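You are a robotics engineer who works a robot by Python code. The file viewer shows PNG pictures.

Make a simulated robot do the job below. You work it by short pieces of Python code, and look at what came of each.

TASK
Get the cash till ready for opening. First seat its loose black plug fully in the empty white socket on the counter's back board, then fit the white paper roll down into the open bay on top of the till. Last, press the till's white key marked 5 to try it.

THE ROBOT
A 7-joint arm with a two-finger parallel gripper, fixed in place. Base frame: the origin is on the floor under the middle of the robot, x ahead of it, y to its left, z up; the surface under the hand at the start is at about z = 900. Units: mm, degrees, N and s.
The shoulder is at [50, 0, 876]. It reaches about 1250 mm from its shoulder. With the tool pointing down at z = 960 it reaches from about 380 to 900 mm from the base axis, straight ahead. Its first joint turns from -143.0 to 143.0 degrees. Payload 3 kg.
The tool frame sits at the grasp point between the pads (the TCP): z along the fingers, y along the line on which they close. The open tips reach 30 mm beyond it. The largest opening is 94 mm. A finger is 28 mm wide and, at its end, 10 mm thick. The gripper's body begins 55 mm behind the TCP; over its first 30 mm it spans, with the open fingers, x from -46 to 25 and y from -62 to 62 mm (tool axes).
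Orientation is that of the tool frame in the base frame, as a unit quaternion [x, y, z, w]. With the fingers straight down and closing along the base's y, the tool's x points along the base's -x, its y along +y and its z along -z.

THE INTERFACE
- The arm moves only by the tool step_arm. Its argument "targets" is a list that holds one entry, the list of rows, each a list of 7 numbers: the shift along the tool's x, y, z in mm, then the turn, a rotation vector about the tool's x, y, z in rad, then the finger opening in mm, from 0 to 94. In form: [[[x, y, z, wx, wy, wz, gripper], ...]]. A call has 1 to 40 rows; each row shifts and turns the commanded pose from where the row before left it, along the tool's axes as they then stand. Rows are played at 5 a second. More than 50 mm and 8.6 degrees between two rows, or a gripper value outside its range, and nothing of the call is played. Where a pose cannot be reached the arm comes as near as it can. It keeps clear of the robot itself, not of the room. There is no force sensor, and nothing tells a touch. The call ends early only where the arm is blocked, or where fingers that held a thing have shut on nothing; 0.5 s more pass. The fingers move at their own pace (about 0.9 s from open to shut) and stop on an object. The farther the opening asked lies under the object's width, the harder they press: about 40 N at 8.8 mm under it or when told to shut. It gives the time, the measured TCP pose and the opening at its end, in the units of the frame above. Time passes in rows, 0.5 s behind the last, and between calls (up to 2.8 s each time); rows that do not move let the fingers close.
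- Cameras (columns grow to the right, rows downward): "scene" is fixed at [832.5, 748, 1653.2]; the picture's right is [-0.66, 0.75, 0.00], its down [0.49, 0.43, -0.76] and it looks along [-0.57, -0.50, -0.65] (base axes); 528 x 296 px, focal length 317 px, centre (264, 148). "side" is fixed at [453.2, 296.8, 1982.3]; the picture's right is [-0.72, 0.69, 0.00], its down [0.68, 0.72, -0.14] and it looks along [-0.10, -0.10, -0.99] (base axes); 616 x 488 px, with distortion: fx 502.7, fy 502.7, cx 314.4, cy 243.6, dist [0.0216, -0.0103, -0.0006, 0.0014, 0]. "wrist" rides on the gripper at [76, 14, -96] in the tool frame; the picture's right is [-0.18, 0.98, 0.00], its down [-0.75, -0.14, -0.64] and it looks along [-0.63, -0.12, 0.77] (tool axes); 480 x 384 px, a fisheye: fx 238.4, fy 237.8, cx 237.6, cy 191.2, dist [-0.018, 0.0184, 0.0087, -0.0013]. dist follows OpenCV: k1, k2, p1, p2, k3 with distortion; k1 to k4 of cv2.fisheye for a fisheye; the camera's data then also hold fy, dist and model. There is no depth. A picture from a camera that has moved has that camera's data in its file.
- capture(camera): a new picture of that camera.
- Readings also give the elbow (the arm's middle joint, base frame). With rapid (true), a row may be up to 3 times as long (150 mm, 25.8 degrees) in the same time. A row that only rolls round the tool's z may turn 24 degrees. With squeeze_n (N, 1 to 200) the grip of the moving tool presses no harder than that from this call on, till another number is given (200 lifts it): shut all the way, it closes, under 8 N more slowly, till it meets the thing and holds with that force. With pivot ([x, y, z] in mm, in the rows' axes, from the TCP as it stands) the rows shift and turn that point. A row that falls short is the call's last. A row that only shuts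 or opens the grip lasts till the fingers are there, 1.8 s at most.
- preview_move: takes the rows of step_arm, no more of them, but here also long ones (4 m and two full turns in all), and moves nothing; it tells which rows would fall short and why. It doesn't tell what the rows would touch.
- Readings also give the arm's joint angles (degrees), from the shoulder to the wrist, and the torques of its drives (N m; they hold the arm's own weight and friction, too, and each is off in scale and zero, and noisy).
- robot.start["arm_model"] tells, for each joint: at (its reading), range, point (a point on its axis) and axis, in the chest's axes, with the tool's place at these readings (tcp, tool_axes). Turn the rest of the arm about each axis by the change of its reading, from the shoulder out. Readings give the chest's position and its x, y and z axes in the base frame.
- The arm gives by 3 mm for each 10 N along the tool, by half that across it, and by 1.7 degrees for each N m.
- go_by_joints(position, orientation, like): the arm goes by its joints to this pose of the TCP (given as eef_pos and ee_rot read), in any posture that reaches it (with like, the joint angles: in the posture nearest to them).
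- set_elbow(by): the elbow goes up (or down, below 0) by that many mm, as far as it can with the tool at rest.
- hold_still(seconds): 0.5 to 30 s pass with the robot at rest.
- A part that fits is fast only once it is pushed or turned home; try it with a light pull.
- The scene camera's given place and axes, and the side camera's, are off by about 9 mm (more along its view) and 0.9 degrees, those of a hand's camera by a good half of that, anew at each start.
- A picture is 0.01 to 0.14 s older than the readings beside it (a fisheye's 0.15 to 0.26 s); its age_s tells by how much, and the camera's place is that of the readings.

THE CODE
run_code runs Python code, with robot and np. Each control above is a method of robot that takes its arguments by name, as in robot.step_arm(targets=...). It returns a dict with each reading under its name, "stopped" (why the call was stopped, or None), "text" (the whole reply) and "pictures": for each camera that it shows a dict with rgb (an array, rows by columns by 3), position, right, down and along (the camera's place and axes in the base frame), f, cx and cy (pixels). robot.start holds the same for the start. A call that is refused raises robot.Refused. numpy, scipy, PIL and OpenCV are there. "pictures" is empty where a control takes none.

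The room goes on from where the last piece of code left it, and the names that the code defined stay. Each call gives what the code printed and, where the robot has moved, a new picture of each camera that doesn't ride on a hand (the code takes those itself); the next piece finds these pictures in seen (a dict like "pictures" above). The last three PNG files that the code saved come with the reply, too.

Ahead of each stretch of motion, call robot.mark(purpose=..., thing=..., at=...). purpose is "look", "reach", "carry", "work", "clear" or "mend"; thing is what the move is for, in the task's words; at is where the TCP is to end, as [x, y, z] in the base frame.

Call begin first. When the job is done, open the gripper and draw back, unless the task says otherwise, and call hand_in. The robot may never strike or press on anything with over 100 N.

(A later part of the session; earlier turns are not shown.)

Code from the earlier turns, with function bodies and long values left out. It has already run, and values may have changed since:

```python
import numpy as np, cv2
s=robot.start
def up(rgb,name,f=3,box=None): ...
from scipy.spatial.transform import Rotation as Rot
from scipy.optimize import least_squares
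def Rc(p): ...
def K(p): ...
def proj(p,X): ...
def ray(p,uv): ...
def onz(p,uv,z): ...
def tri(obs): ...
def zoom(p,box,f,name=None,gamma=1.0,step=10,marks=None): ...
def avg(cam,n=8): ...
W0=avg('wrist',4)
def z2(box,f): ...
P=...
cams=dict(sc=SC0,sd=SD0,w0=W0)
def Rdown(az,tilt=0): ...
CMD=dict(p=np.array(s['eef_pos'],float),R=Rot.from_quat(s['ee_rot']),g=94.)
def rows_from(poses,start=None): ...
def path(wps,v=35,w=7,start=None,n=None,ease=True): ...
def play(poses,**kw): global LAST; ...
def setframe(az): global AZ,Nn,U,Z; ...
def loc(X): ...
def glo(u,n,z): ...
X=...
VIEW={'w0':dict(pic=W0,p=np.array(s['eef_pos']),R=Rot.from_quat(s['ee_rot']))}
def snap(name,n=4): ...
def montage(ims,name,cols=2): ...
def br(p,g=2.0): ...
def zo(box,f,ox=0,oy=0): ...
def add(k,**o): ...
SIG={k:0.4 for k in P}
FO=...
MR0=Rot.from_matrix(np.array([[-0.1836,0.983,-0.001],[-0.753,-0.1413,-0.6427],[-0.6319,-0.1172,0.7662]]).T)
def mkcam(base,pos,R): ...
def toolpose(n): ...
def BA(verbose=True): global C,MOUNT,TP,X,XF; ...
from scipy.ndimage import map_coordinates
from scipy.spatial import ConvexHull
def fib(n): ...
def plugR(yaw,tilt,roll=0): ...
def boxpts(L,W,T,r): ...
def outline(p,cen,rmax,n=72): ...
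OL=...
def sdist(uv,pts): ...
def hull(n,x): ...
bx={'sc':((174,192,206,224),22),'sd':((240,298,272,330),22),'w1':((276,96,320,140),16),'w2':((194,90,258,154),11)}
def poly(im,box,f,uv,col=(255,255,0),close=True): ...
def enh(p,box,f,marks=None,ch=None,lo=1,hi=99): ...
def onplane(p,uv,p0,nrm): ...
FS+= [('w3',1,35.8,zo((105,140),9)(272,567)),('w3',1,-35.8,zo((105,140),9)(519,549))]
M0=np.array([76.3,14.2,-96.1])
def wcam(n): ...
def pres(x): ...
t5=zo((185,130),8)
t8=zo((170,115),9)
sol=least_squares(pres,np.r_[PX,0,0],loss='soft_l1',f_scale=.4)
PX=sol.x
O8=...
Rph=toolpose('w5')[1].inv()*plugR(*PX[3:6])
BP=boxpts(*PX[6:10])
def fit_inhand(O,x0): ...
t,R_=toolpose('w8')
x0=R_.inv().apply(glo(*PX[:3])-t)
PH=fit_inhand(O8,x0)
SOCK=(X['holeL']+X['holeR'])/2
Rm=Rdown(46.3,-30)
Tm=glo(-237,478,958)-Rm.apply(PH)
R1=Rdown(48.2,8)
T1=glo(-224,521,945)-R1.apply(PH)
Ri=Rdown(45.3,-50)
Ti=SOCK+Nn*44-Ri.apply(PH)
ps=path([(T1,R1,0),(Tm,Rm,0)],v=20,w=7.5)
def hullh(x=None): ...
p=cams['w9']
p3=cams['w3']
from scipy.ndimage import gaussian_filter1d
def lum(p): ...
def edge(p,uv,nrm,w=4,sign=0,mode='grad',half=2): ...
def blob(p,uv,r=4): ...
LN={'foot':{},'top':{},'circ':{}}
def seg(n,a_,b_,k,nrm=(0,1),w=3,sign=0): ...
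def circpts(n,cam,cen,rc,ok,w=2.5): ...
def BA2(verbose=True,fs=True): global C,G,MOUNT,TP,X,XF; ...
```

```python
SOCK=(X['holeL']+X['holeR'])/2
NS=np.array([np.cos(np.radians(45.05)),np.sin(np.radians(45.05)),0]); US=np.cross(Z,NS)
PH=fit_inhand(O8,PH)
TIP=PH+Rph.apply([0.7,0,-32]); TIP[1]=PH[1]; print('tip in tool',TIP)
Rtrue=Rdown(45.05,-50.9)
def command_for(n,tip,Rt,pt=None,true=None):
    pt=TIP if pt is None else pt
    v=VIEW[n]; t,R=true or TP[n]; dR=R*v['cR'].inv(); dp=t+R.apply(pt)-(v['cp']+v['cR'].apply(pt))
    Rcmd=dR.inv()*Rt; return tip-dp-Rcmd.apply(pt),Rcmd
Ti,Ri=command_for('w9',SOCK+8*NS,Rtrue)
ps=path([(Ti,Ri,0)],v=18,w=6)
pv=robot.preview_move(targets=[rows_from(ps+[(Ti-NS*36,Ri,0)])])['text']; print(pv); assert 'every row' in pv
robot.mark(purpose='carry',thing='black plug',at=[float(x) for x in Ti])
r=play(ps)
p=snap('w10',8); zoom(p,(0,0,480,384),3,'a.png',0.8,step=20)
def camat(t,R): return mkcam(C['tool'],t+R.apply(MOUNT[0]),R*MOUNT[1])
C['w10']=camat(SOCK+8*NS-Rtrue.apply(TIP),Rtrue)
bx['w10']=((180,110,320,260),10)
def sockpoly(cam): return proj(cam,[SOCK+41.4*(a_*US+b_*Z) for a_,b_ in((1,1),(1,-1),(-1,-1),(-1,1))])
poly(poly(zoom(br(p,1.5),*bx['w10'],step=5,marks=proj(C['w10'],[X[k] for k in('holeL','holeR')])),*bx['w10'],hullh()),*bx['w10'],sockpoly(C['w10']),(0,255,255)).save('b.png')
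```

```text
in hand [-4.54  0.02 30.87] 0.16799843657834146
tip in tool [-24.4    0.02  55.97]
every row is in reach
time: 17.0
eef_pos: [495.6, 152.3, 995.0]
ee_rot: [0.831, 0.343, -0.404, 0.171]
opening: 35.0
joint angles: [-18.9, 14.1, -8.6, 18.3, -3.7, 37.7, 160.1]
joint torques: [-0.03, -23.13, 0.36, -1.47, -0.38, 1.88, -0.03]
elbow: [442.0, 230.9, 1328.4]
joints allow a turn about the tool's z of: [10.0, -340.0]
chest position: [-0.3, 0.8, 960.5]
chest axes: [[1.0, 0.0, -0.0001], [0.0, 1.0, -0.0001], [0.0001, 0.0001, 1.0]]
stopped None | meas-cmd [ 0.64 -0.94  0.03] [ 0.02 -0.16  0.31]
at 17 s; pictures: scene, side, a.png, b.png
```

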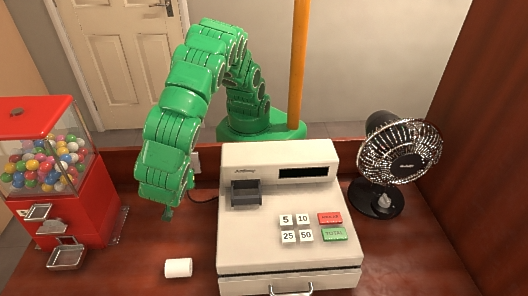

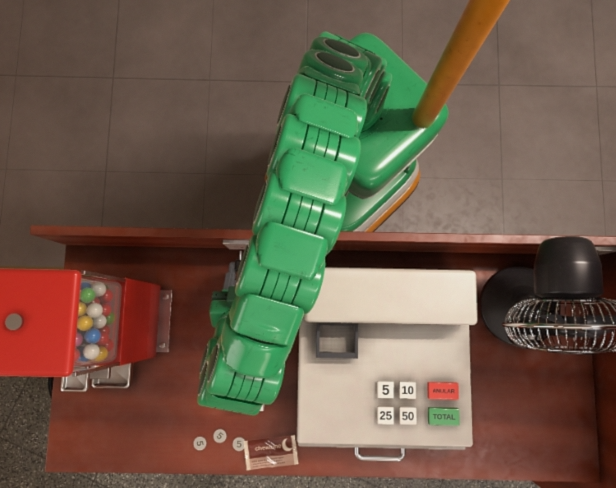

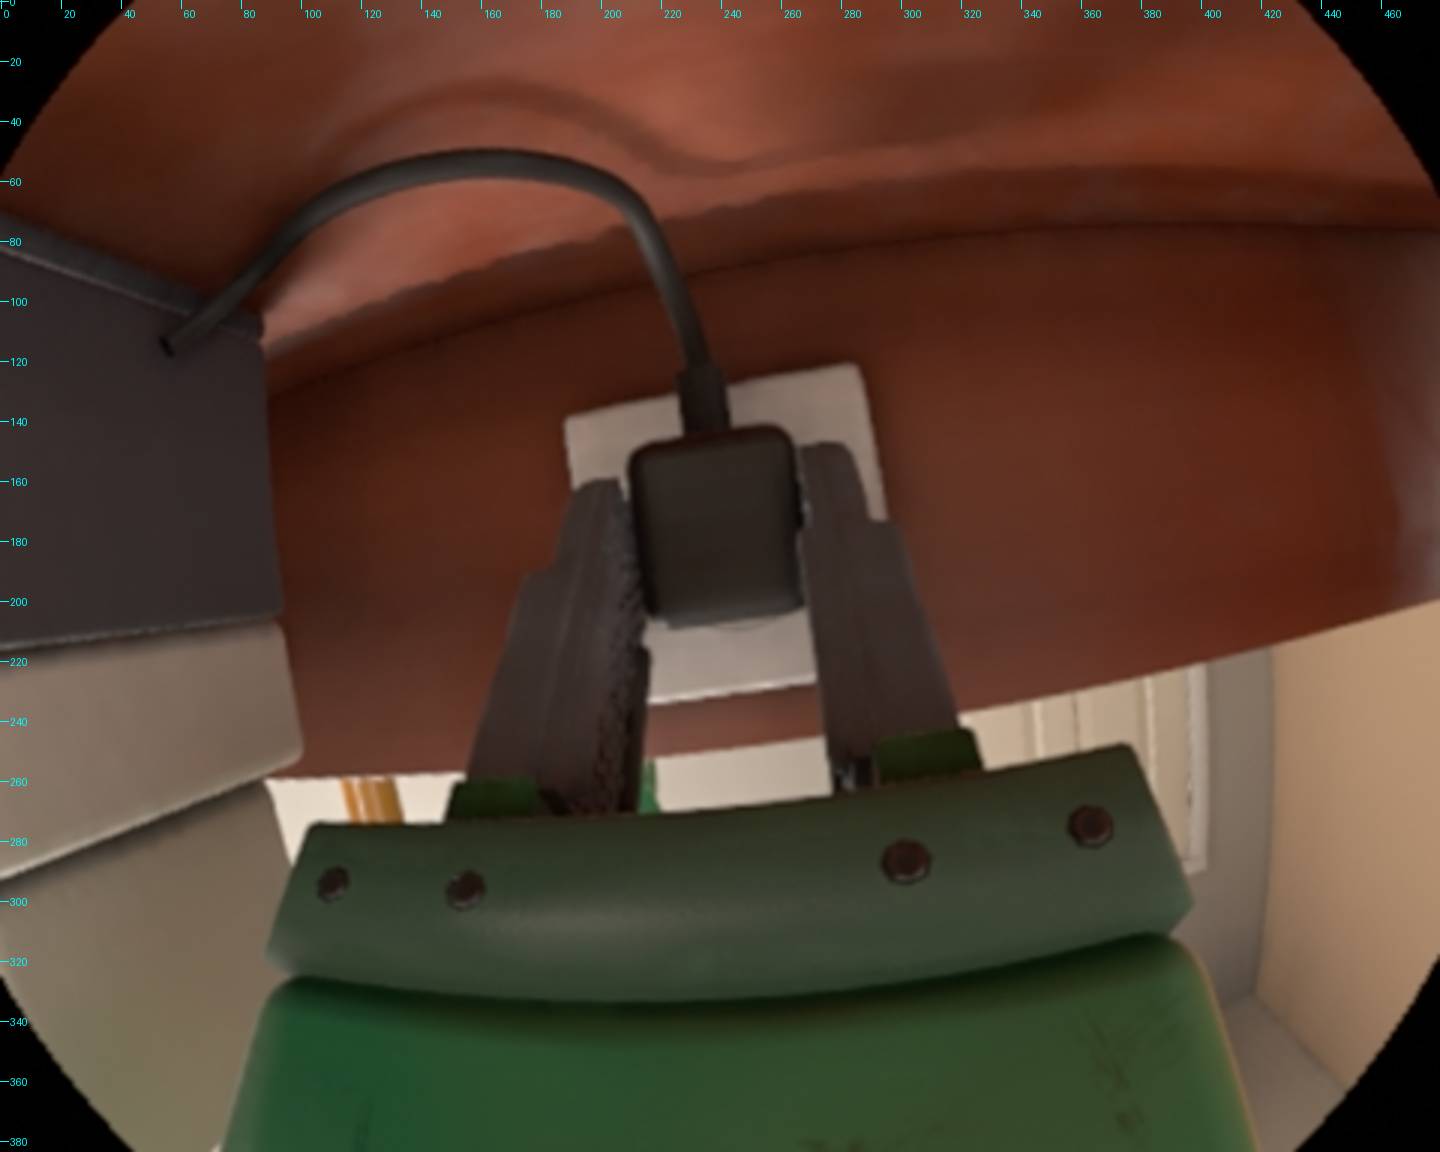

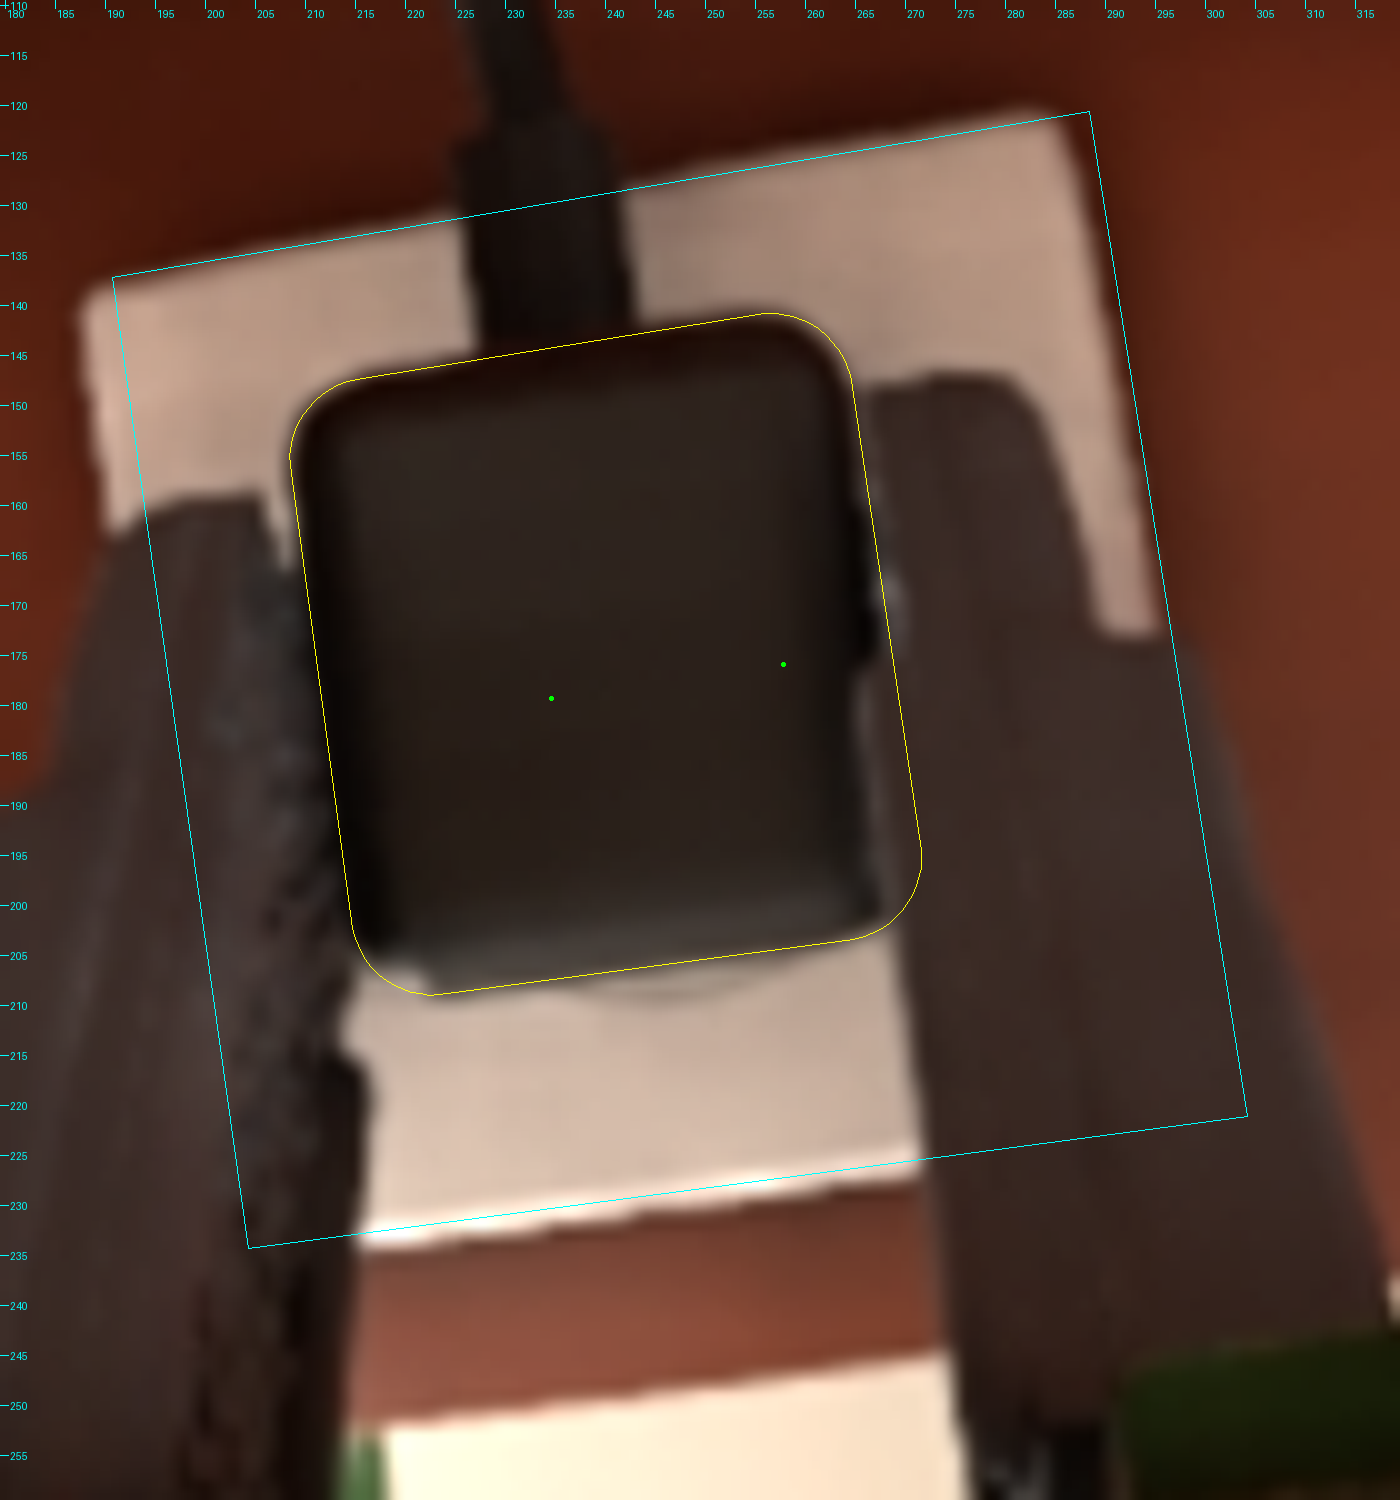

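```python
def locate(n,t0,R0,show=True):
    p=cams[n]; t,R=t0,R0; hw=42.2
    for it in range(3):
        cam=camat(t,R); obs=[]
        def addline(name,p0,dirv,out,ts,ok,sign,w):
            for tt in ts:
                q=proj(cam,[p0+dirv*tt,p0+dirv*tt+out])
                if ok(q[0]) and 5<q[0][0]<474: obs.append((name,p0,dirv,out,edge(p,q[0],q[1]-q[0],w,sign)))
        c0=SOCK-1.5*NS; w=4 if it==0 else 2
        addline('s',c0-hw*Z,US,-Z,np.arange(-36,37,4),lambda q:not 219<q[0]<246,-1,w)
        addline('s',c0+hw*Z,US,Z,np.arange(-36,37,4),lambda q:220<q[0]<268,-1,w)
        addline('s',c0+hw*US,Z,US,np.arange(-37,37,3),lambda q:q[1]<158,-1,w)
        addline('s',c0-hw*US,Z,-US,np.arange(-37,37,4),lambda q:q[1]<168,-1,w)
        b0=glo(-242,G['nb'],0)
        addline('top',b0+G['zt']*Z,US,Z,np.arange(-300,100,12),lambda q:(222<q[0]<268 and q[1]<260) or 330<q[0]<470,1,w)
        addline('foot',b0+G['zc']*Z,US,Z,np.arange(-250,120,20),lambda q:100<q[0]<205 or 245<q[0]<440,-1,w)
        rays=np.array([ray(C['tool'],o[4]) for o in obs])
        def f(x):
            R_=Rot.from_rotvec(np.radians(x[3:6]))*R0; t_=t0+x[:3]; cp=t_+R_.apply(MOUNT[0]); e=[]
            for o,d in zip(obs,R_.apply(rays)):
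                nr=np.cross(o[1]+(x[6]*o[3] if o[0]=='s' else 0)-cp,o[2]); e.append(d@nr/np.linalg.norm(nr)*238/dict(s=.3,top=.8,foot=2)[o[0]])
            return np.r_[e,x[:3]/4,x[3:6]/.7,x[6]/HWS]
        sol=least_squares(f,np.zeros(7),loss='soft_l1'); x=sol.x; t=t0+x[:3]; R=Rot.from_rotvec(np.radians(x[3:6]))*R0
    TP[n]=(t,R); C[n]=camat(t,R); e=t+R.apply(TIP)-SOCK
    print(n,'rms',np.sqrt((sol.fun**2).mean()).round(2),'hw',hw+x[6],'tip-hole (u,n,z)',np.array([e@US,e@NS,e[2]]),'rot err',loc(np.degrees((R*Rtrue.inv()).as_rotvec())))
    return obs
HWS=1.
obs=locate('w10',SOCK+8*NS-Rtrue.apply(TIP),Rtrue)
zoom(cams['w10'],(0,0,480,384),3,'a.png',0.8,step=20,marks=[o[4] for o in obs])
print([ (np.linalg.norm(onplane(C['w10'],edge(cams['w10'],q,(0,1),1.5,1,'ridge',1.5),SOCK,NS)-SOCK)).round(2) for q in((243,209),(246,209),(249,208.7))],G['rc'])
```

```text
w10 rms 0.44 hw 41.62793424244211 tip-hole (u,n,z) [-2.16  6.03 -0.66] rot err [ 0.49 -0.65  0.05]
[np.float64(24.34), np.float64(24.32), np.float64(24.54)] 24.331325365018557
at 17 s; pictures: a.png
```

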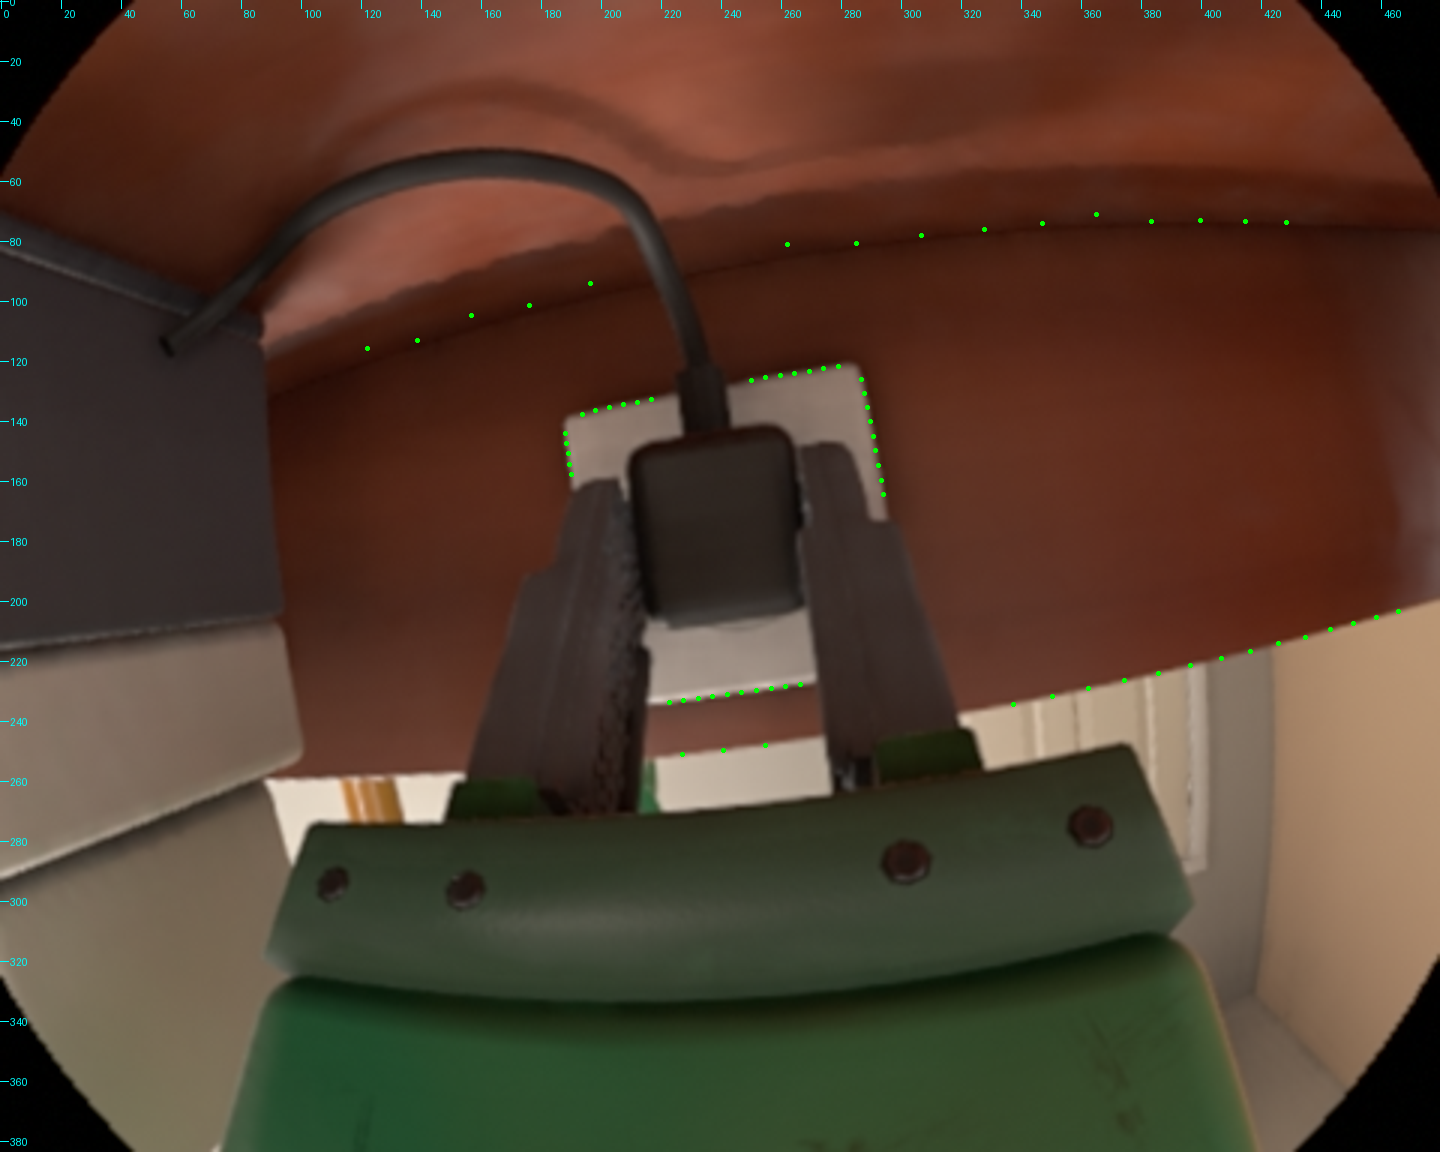

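```python
def locate(n,t0,R0,hw=41.7):
    p=cams[n]; t,R=t0,R0
    for it in range(3):
        cam=camat(t,R); obs=[]
        def addline(name,p0,dirv,out,ts,ok,sign,w):
            for tt in ts:
                q=proj(cam,[p0+dirv*tt,p0+dirv*tt+out])
                if ok(q[0]) and 5<q[0][0]<474: obs.append((name,p0,dirv,out,edge(p,q[0],q[1]-q[0],w,sign)))
        c0=SOCK-1.5*NS; w=6 if it==0 else 2
        addline('s',c0-hw*Z,US,-Z,np.arange(-36,37,4),lambda q:not 217<q[0]<246,-1,w)
        addline('s',c0+hw*Z,US,Z,np.arange(-36,37,4),lambda q:220<q[0]<268,-1,w)
        addline('s',c0+hw*US,Z,US,np.arange(-37,37,3),lambda q:q[1]<158,-1,w)
        addline('s',c0-hw*US,Z,-US,np.arange(-37,37,4),lambda q:q[1]<168,-1,w)
        b0=glo(-242,G['nb'],0)
        addline('top',b0+G['zt']*Z,US,Z,np.arange(-300,100,12),lambda q:(222<q[0]<268 and q[1]<260) or 335<q[0]<470,1,w)
        rays=np.array([ray(C['tool'],o[4]) for o in obs])
        def f(x):
            R_=Rot.from_rotvec(np.radians(x[3:6]))*R0; t_=t0+x[:3]; cp=t_+R_.apply(MOUNT[0]); e=[]
            for o,d in zip(obs,R_.apply(rays)):
                nr=np.cross(o[1]+(x[6] if o[0]=='s' else x[7])*o[3]-cp,o[2]); e.append(d@nr/np.linalg.norm(nr)*238/dict(s=.3,top=.5)[o[0]])
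            return np.r_[e,x[:3]/6,x[3:6]/.7,x[6]/.02,x[7]/.5]
        sol=least_squares(f,np.zeros(8),loss='soft_l1'); x=sol.x; t=t0+x[:3]; R=Rot.from_rotvec(np.radians(x[3:6]))*R0
    TP[n]=(t,R); C[n]=camat(t,R); e=t+R.apply(TIP)-SOCK
    print(n,'rms',np.sqrt((sol.fun**2).mean()).round(2),'tip-hole (u,n,z)',np.array([e@US,e@NS,e[2]]),'rot err',loc(np.degrees((R*Rtrue.inv()).as_rotvec())))
    return obs
locate('w10',SOCK+8*NS-Rtrue.apply(TIP),Rtrue)
T2,R2=command_for('w10',SOCK+3*NS,Rtrue)
print(loc(T2-Ti))
robot.mark(purpose='carry',thing='black plug',at=[float(x) for x in T2])
r=play(path([(T2,R2,0)],n=2))
p=snap('w11',8); locate('w11',SOCK+3*NS-Rtrue.apply(TIP),Rtrue)
def showplug(n,name='a.png'):
    b_=((165,95,325,270),8); im=poly(poly(zoom(br(cams[n],1.5),*b_,step=10,marks=proj(C[n],[X[k] for k in('holeL','holeR')])),*b_,hullh()),*b_,sockpoly(C[n]),(0,255,255)); im.save(name)
showplug('w11')
```

```text
w10 rms 0.38 tip-hole (u,n,z) [-2.22  6.33 -0.7 ] rot err [ 0.63 -0.68 -0.14]
[ 2.18 -3.49  1.34]
time: 17.7
eef_pos: [489.7, 152.2, 997.6]
ee_rot: [0.831, 0.345, -0.404, 0.166]
opening: 35.0
joint angles: [-19.1, 13.8, -8.4, 18.6, -3.4, 37.4, 159.8]
joint torques: [-0.59, -21.49, 0.75, -2.08, -0.39, 1.78, -0.04]
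elbow: [439.3, 231.3, 1332.9]
joints allow a turn about the tool's z of: [20.0, -340.0]
chest position: [-0.3, 0.8, 960.5]
chest axes: [[1.0, 0.0, -0.0001], [0.0, 1.0, -0.0001], [0.0001, 0.0001, 1.0]]
stopped None | meas-cmd [-1.25 -0.09  1.29] [-0.33  0.04  0.14]
w11 rms 0.41 tip-hole (u,n,z) [-0.57  2.95  1.25] rot err [ 0.41 -0.02 -0.13]
at 18 s; pictures: scene, side, a.png
```

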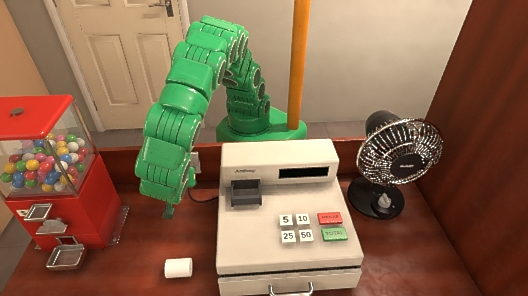

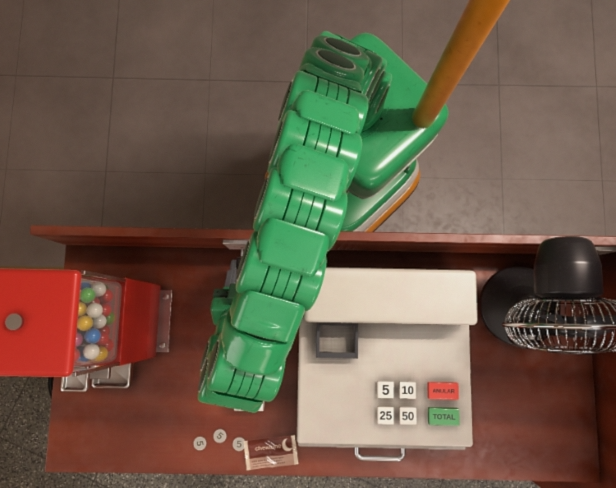

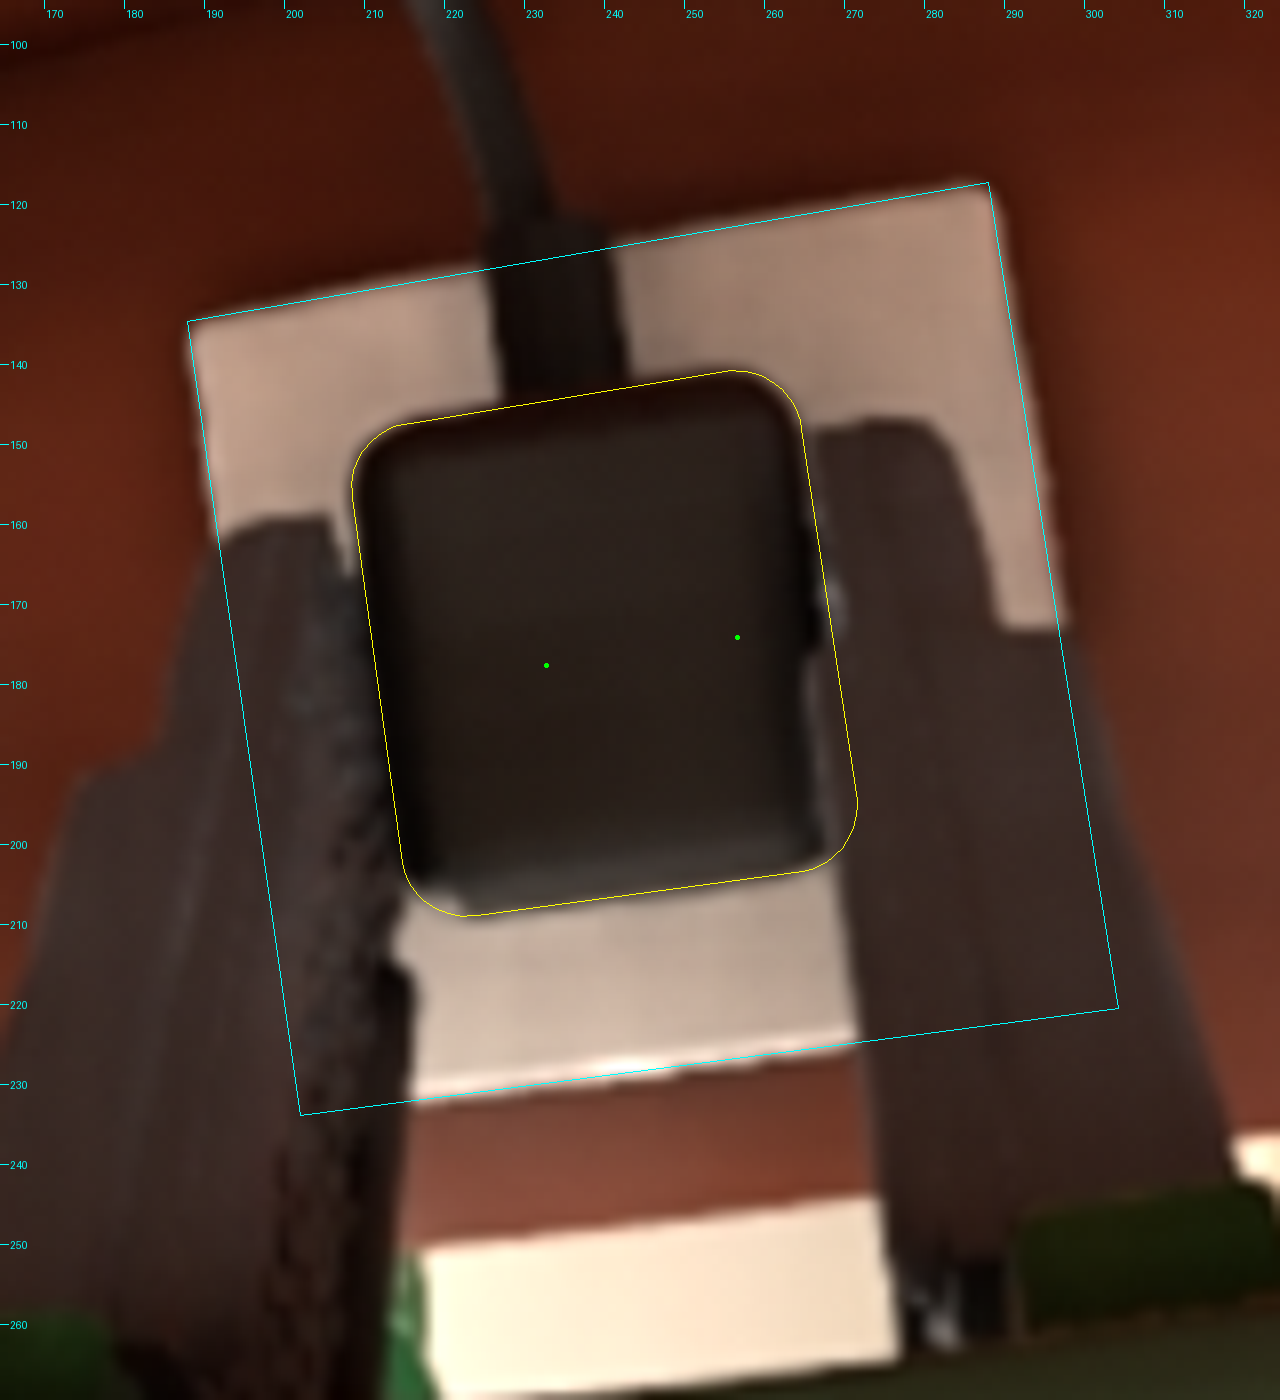

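```python
T3=T2+0.5*US-1.0*Z-1*NS; R3=R2
robot.mark(purpose='work',thing='black plug',at=[float(x) for x in T3-22*NS])
r=play([(T3,R3,0),(T3-2*NS,R3,0),(T3-4*NS,R3,0),(T3-6.5*NS,R3,0),(T3-9*NS,R3,0)])
def chk(n,prev):
    snap(n,8); d=np.array(VIEW[n]['p'])-VIEW[prev]['p']; print('moved',loc(d),'meas-cmd',loc(VIEW[n]['p']-CMD['p']))
    locate(n,TP[prev][0]+d,TP[prev][1]); showplug(n)
chk('w12','w11')
```

```text
time: 19.1
eef_pos: [483.4, 146.0, 994.5]
ee_rot: [0.832, 0.347, -0.399, 0.166]
opening: 35.0
joint angles: [-19.2, 13.4, -8.5, 19.3, -3.4, 36.7, 159.4]
joint torques: [-1.14, -24.79, 0.84, 4.13, 0.13, 7.97, 0.08]
elbow: [433.9, 228.3, 1335.3]
joints allow a turn about the tool's z of: [20.0, -340.0]
chest position: [-0.3, 0.8, 960.5]
chest axes: [[1.0, 0.0, -0.0002], [0.0, 1.0, -0.0001], [0.0002, 0.0001, 1.0]]
stopped None | meas-cmd [-0.13  0.43 -0.81] [-0.02 -0.45  0.39]
moved [ 0.12 -8.84 -3.1 ] meas-cmd [ 0.4   0.21 -0.81]
w12 rms 0.36 tip-hole (u,n,z) [-0.16 -6.12 -0.97] rot err [ 0.63  0.05 -0.04]
at 19 s; pictures: scene, side, a.png
```

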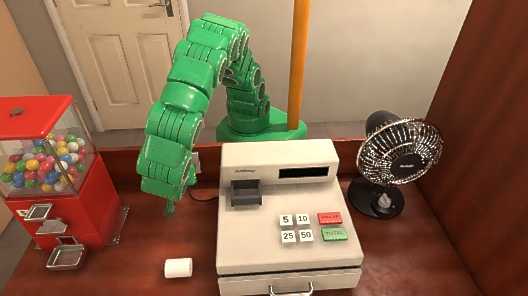

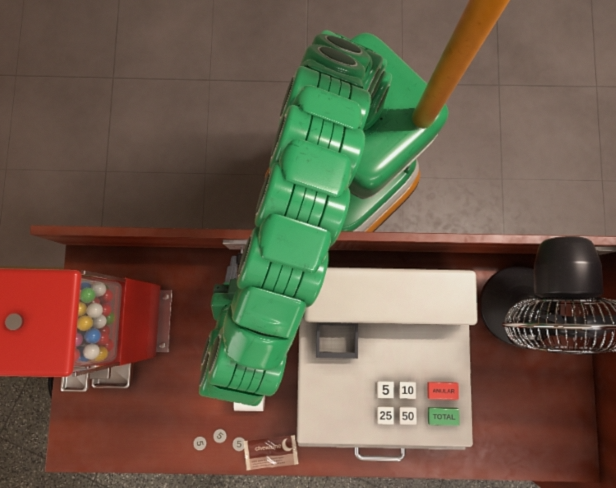

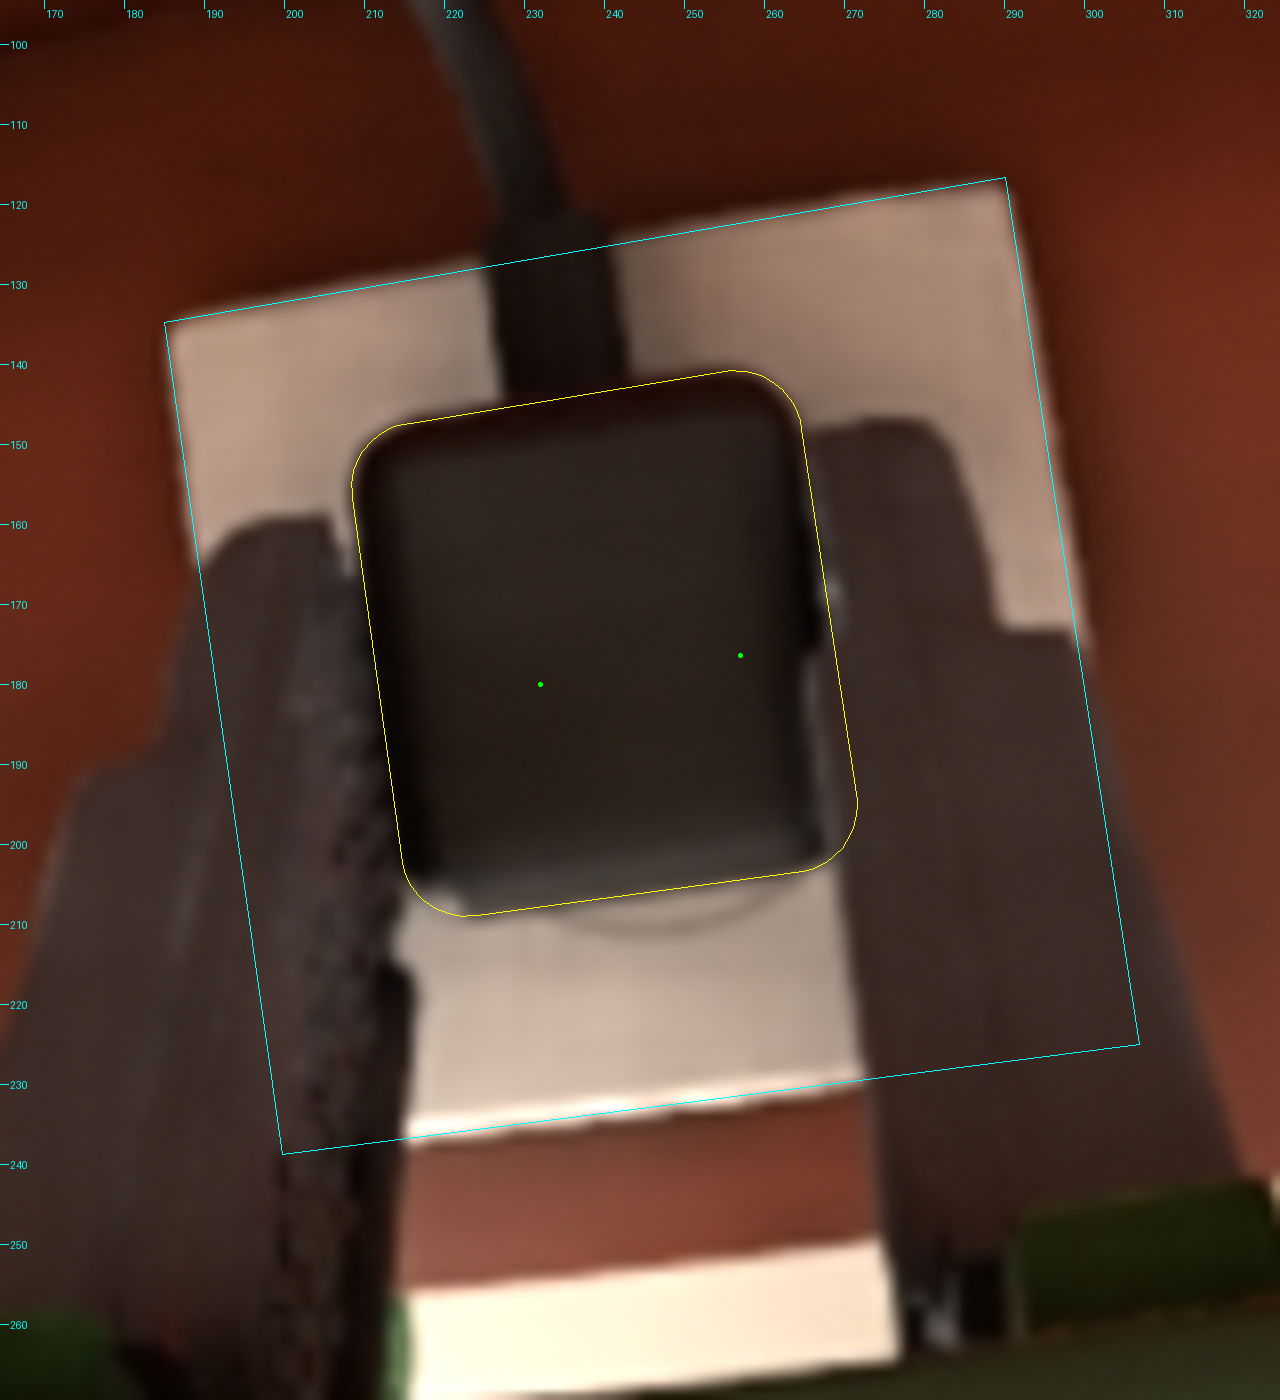

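```python
AM=s['arm_model']
def fk(q):
    pts=np.array(AM['point'],float); ax=np.array(AM['axis'],float); tcp=np.array(AM['tcp'],float); dq=np.radians(np.array(q)-AM['at'])
    for i in range(7):
        R_=Rot.from_rotvec(ax[i]*dq[i]); tcp=pts[i]+R_.apply(tcp-pts[i])
        if i<6: pts[i+1:]=pts[i]+R_.apply(pts[i+1:]-pts[i]); ax[i+1:]=R_.apply(ax[i+1:])
    o=np.array(s['chest position']); return pts+o,ax,tcp+o
def force(r,tau0,pt):
    pts,ax,tcp=fk(r['joint angles']); c=tcp+Rot.from_quat(r['ee_rot']).apply(pt); d=np.array(r['joint torques'])-tau0
    w=1/np.array([.4,1.2,.5,1.,.15,.4,.1])
    for nm,A in(('geared',ax),('unit',ax/np.linalg.norm(ax,axis=1)[:,None])):
        J=np.cross(A,(c-pts)/1000); F=np.linalg.lstsq(-J*w[:,None],d*w,rcond=None)[0]; print(nm,'F(u,n,z)',loc(F),'res',-J@F-d)
    return tcp
TAU0=np.array([-0.3,-22.3,0.55,-1.8,-0.39,1.83,-0.04])
print(force(r,TAU0,TIP),r['eef_pos'])
```

```text
geared F(u,n,z) [-4.21  2.97 -5.75] res [ 0.06 -2.29 -0.35  1.16  0.05 -0.47 -0.02]
unit F(u,n,z) [ -9.78  13.04 -16.57] res [ 0.22 -1.83 -0.34  0.53  0.02 -0.32  0.12]
[ 457.22  134.94 1045.51] [483.4, 146.0, 994.5]
at 19 s; pictures: none, as the robot has not moved
```

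```python
T4=CMD['p']-1.0*Z
r=play([(T4-2*NS,R3,0),(T4-5*NS,R3,0),(T4-8*NS,R3,0)])
chk('w13','w12'); force(r,TAU0,TIP)
```

```text
time: 20.0
eef_pos: [479.6, 141.2, 996.0]
ee_rot: [0.832, 0.348, -0.399, 0.166]
opening: 35.0
joint angles: [-20.9, 13.2, -6.8, 19.9, -5.6, 36.3, 160.1]
joint torques: [-0.29, -20.8, 0.67, 9.23, 0.49, 8.9, 0.06]
elbow: [436.1, 223.0, 1340.1]
joints allow a turn about the tool's z of: [20.0, -340.0]
chest position: [-0.3, 0.8, 960.5]
chest axes: [[1.0, 0.0, -0.0002], [0.0, 1.0, -0.0001], [0.0002, 0.0001, 1.0]]
stopped None | meas-cmd [1.72 1.3  1.69] [ 0.02 -0.43  0.48]
moved [-0.68 -6.08  1.5 ] meas-cmd [-0.31  2.13  1.69]
w13 rms 0.34 tip-hole (u,n,z) [ -0.2  -10.94  -0.91] rot err [ 0.31 -0.06 -0.18]
geared F(u,n,z) [-5.26  6.8  -3.95] res [-0.34 -3.29  0.16  1.86 -0.01 -0.73  0.03]
unit F(u,n,z) [-12.    23.47 -13.48] res [ 0.79 -3.73  0.21 -0.59  0.09 -0.33  0.2 ]
at 20 s; pictures: scene, side, a.png
```

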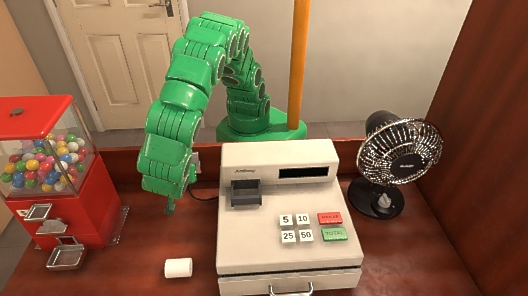

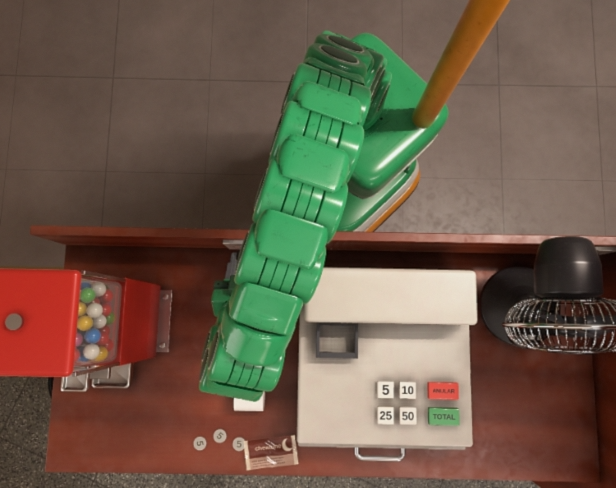

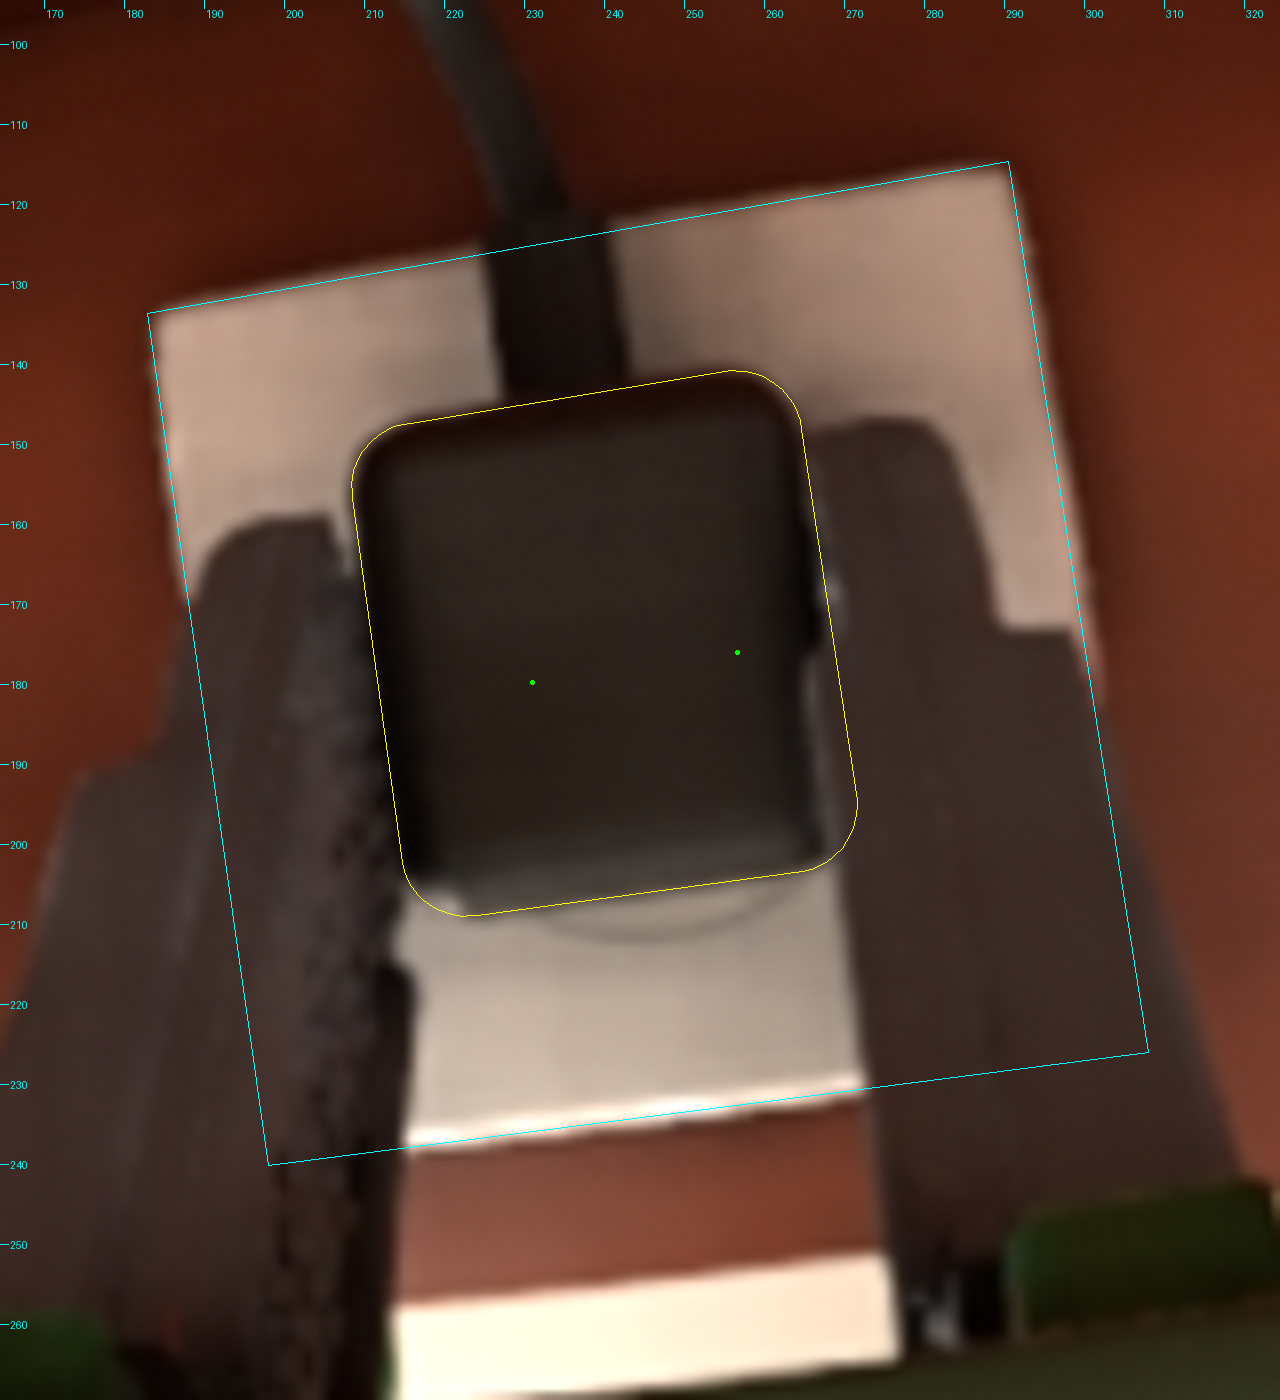

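```python
T5=CMD['p']-1.0*Z-1.2*US
r=play([(T5-2.5*NS,R3,0),(T5-5*NS,R3,0),(T5-7.5*NS,R3,0),(T5-10*NS,R3,0)])
chk('w14','w13'); force(r,TAU0,TIP)
```

```text
time: 21.0
eef_pos: [476.3, 136.1, 996.8]
ee_rot: [0.833, 0.345, -0.399, 0.163]
opening: 35.0
joint angles: [-20.7, 12.9, -6.8, 20.3, -5.4, 36.0, 160.0]
joint torques: [3.46, -14.74, 0.69, 23.0, -1.95, 10.37, -0.01]
elbow: [430.8, 221.3, 1343.0]
joints allow a turn about the tool's z of: [20.0, -340.0]
chest position: [-0.3, 0.9, 960.5]
chest axes: [[1.0, 0.0, -0.0002], [0.0, 1.0, -0.0002], [0.0002, 0.0002, 1.0]]
stopped None | meas-cmd [4.63 4.12 3.49] [ 0.19 -0.41  0.02]
moved [-1.24 -5.95  0.8 ] meas-cmd [-0.39  6.19  3.49]
w14 rms 0.34 tip-hole (u,n,z) [ -0.32 -17.87  -0.9 ] rot err [ 0.43  0.15 -0.43]
geared F(u,n,z) [ 0.23 18.49 -0.95] res [-0.12 -4.2   0.44  1.99  0.03 -0.82 -0.04]
unit F(u,n,z) [-9.72 48.5  -8.93] res [ 2.64 -6.4   0.72 -5.72  0.34  0.37  0.2 ]
at 21 s; pictures: scene, side, a.png
```

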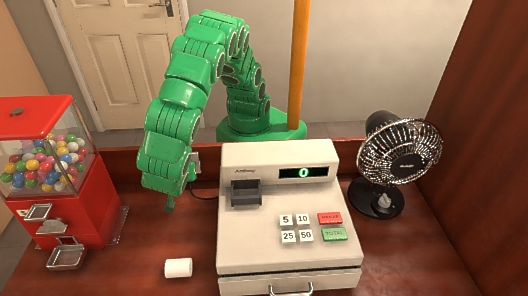

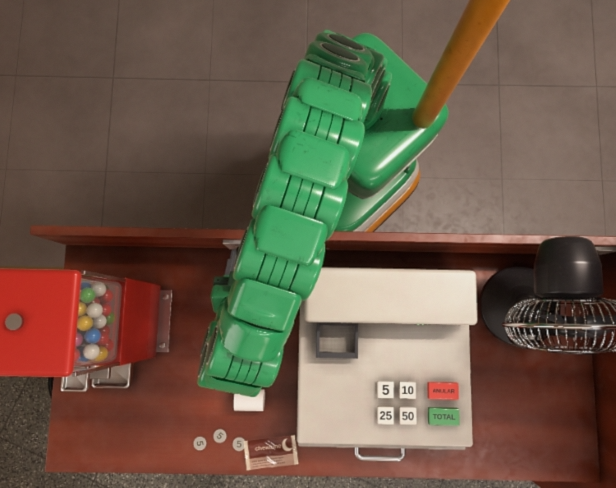

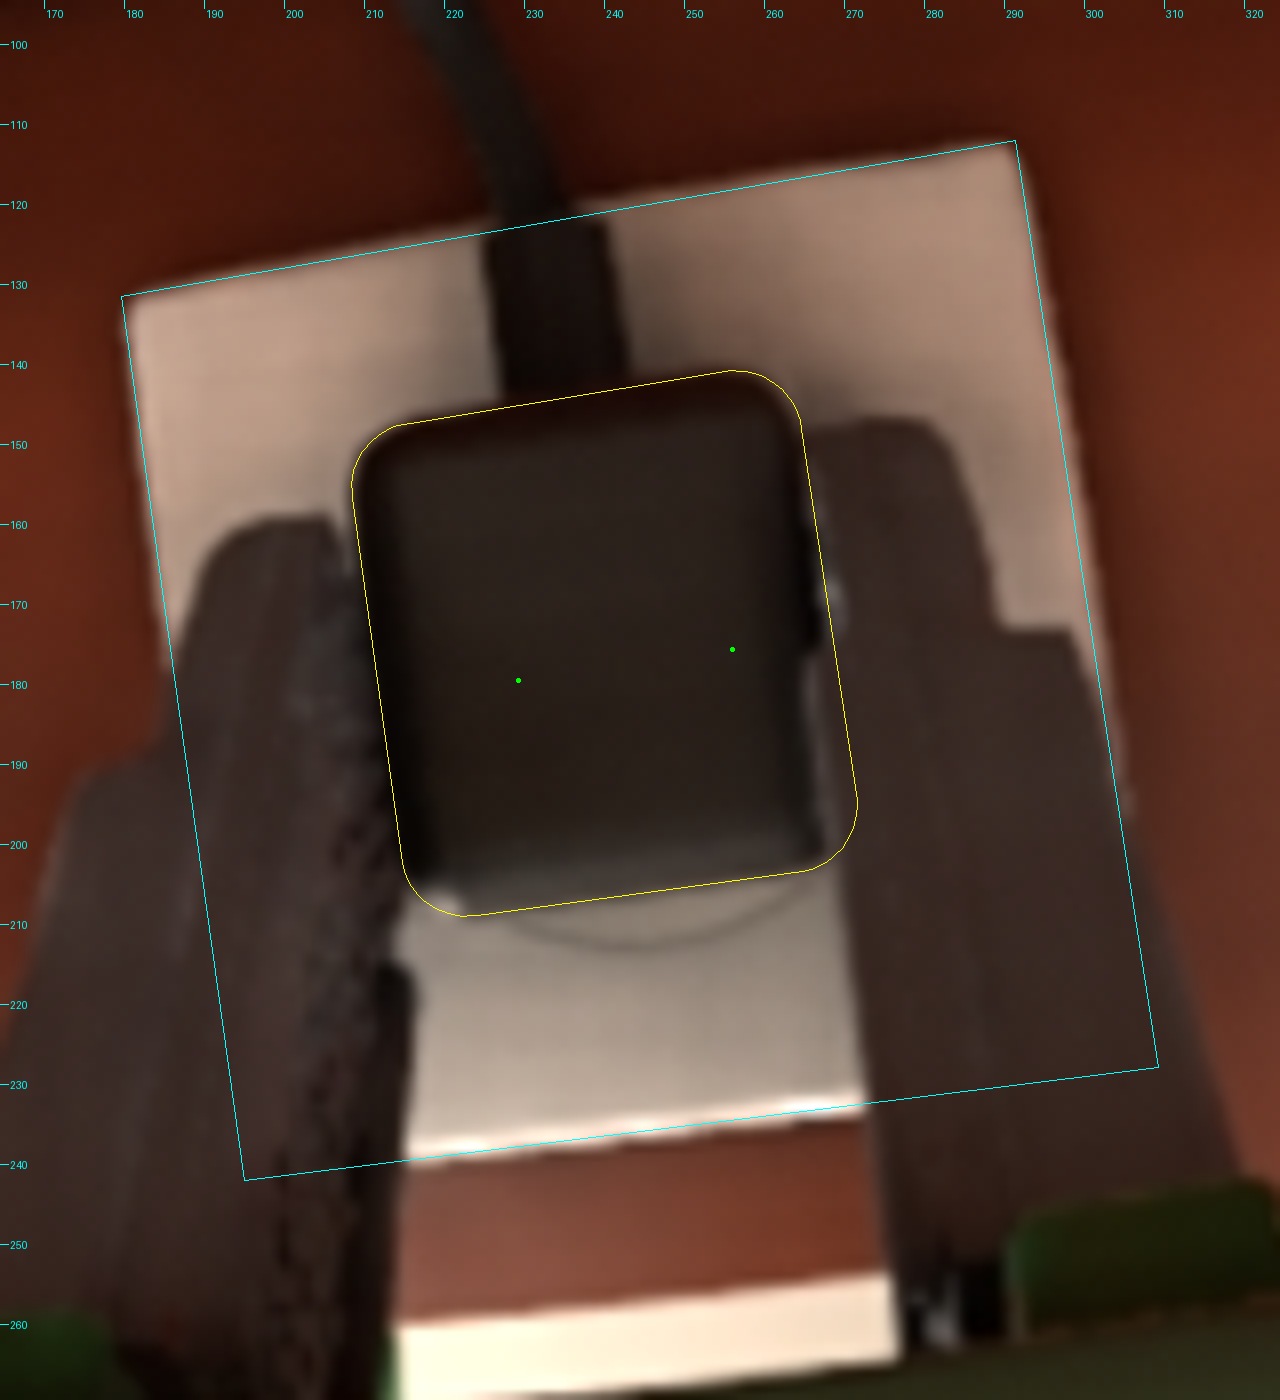

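```python
T6=CMD['p'].copy()
r=play([(T6-2*NS-.3*Z,R3,0),(T6-4*NS-.6*Z,R3,0)])
chk('w15','w14'); force(r,TAU0,TIP)
```

```text
time: 21.5
eef_pos: [475.9, 136.1, 996.9]
ee_rot: [0.833, 0.348, -0.397, 0.164]
opening: 35.0
joint angles: [-20.7, 12.8, -6.8, 20.4, -5.4, 35.9, 159.8]
joint torques: [7.33, -4.39, 2.0, 41.72, -2.74, 16.6, 0.0]
elbow: [431.2, 219.0, 1347.4]
joints allow a turn about the tool's z of: [20.0, -340.0]
chest position: [-0.2, 0.9, 960.5]
chest axes: [[1.0, 0.0, -0.0002], [0.0, 1.0, -0.0003], [0.0002, 0.0003, 1.0]]
stopped None | meas-cmd [7.06 6.95 4.19] [ 0.31 -0.59  0.39]
moved [ 0.28 -0.28  0.1 ] meas-cmd [-0.13  9.91  4.19]
w15 rms 0.3 tip-hole (u,n,z) [ -0.39 -19.75  -0.86] rot err [ 0.5   0.15 -0.27]
geared F(u,n,z) [-0.05 33.89  0.98] res [-1.09 -9.08 -0.17  5.34 -0.03 -2.05 -0.04]
unit F(u,n,z) [-17.2   90.36  -8.27] res [  4.6  -13.07   0.43  -8.42   0.61   0.16   0.39]
at 22 s; pictures: scene, side, a.png
```

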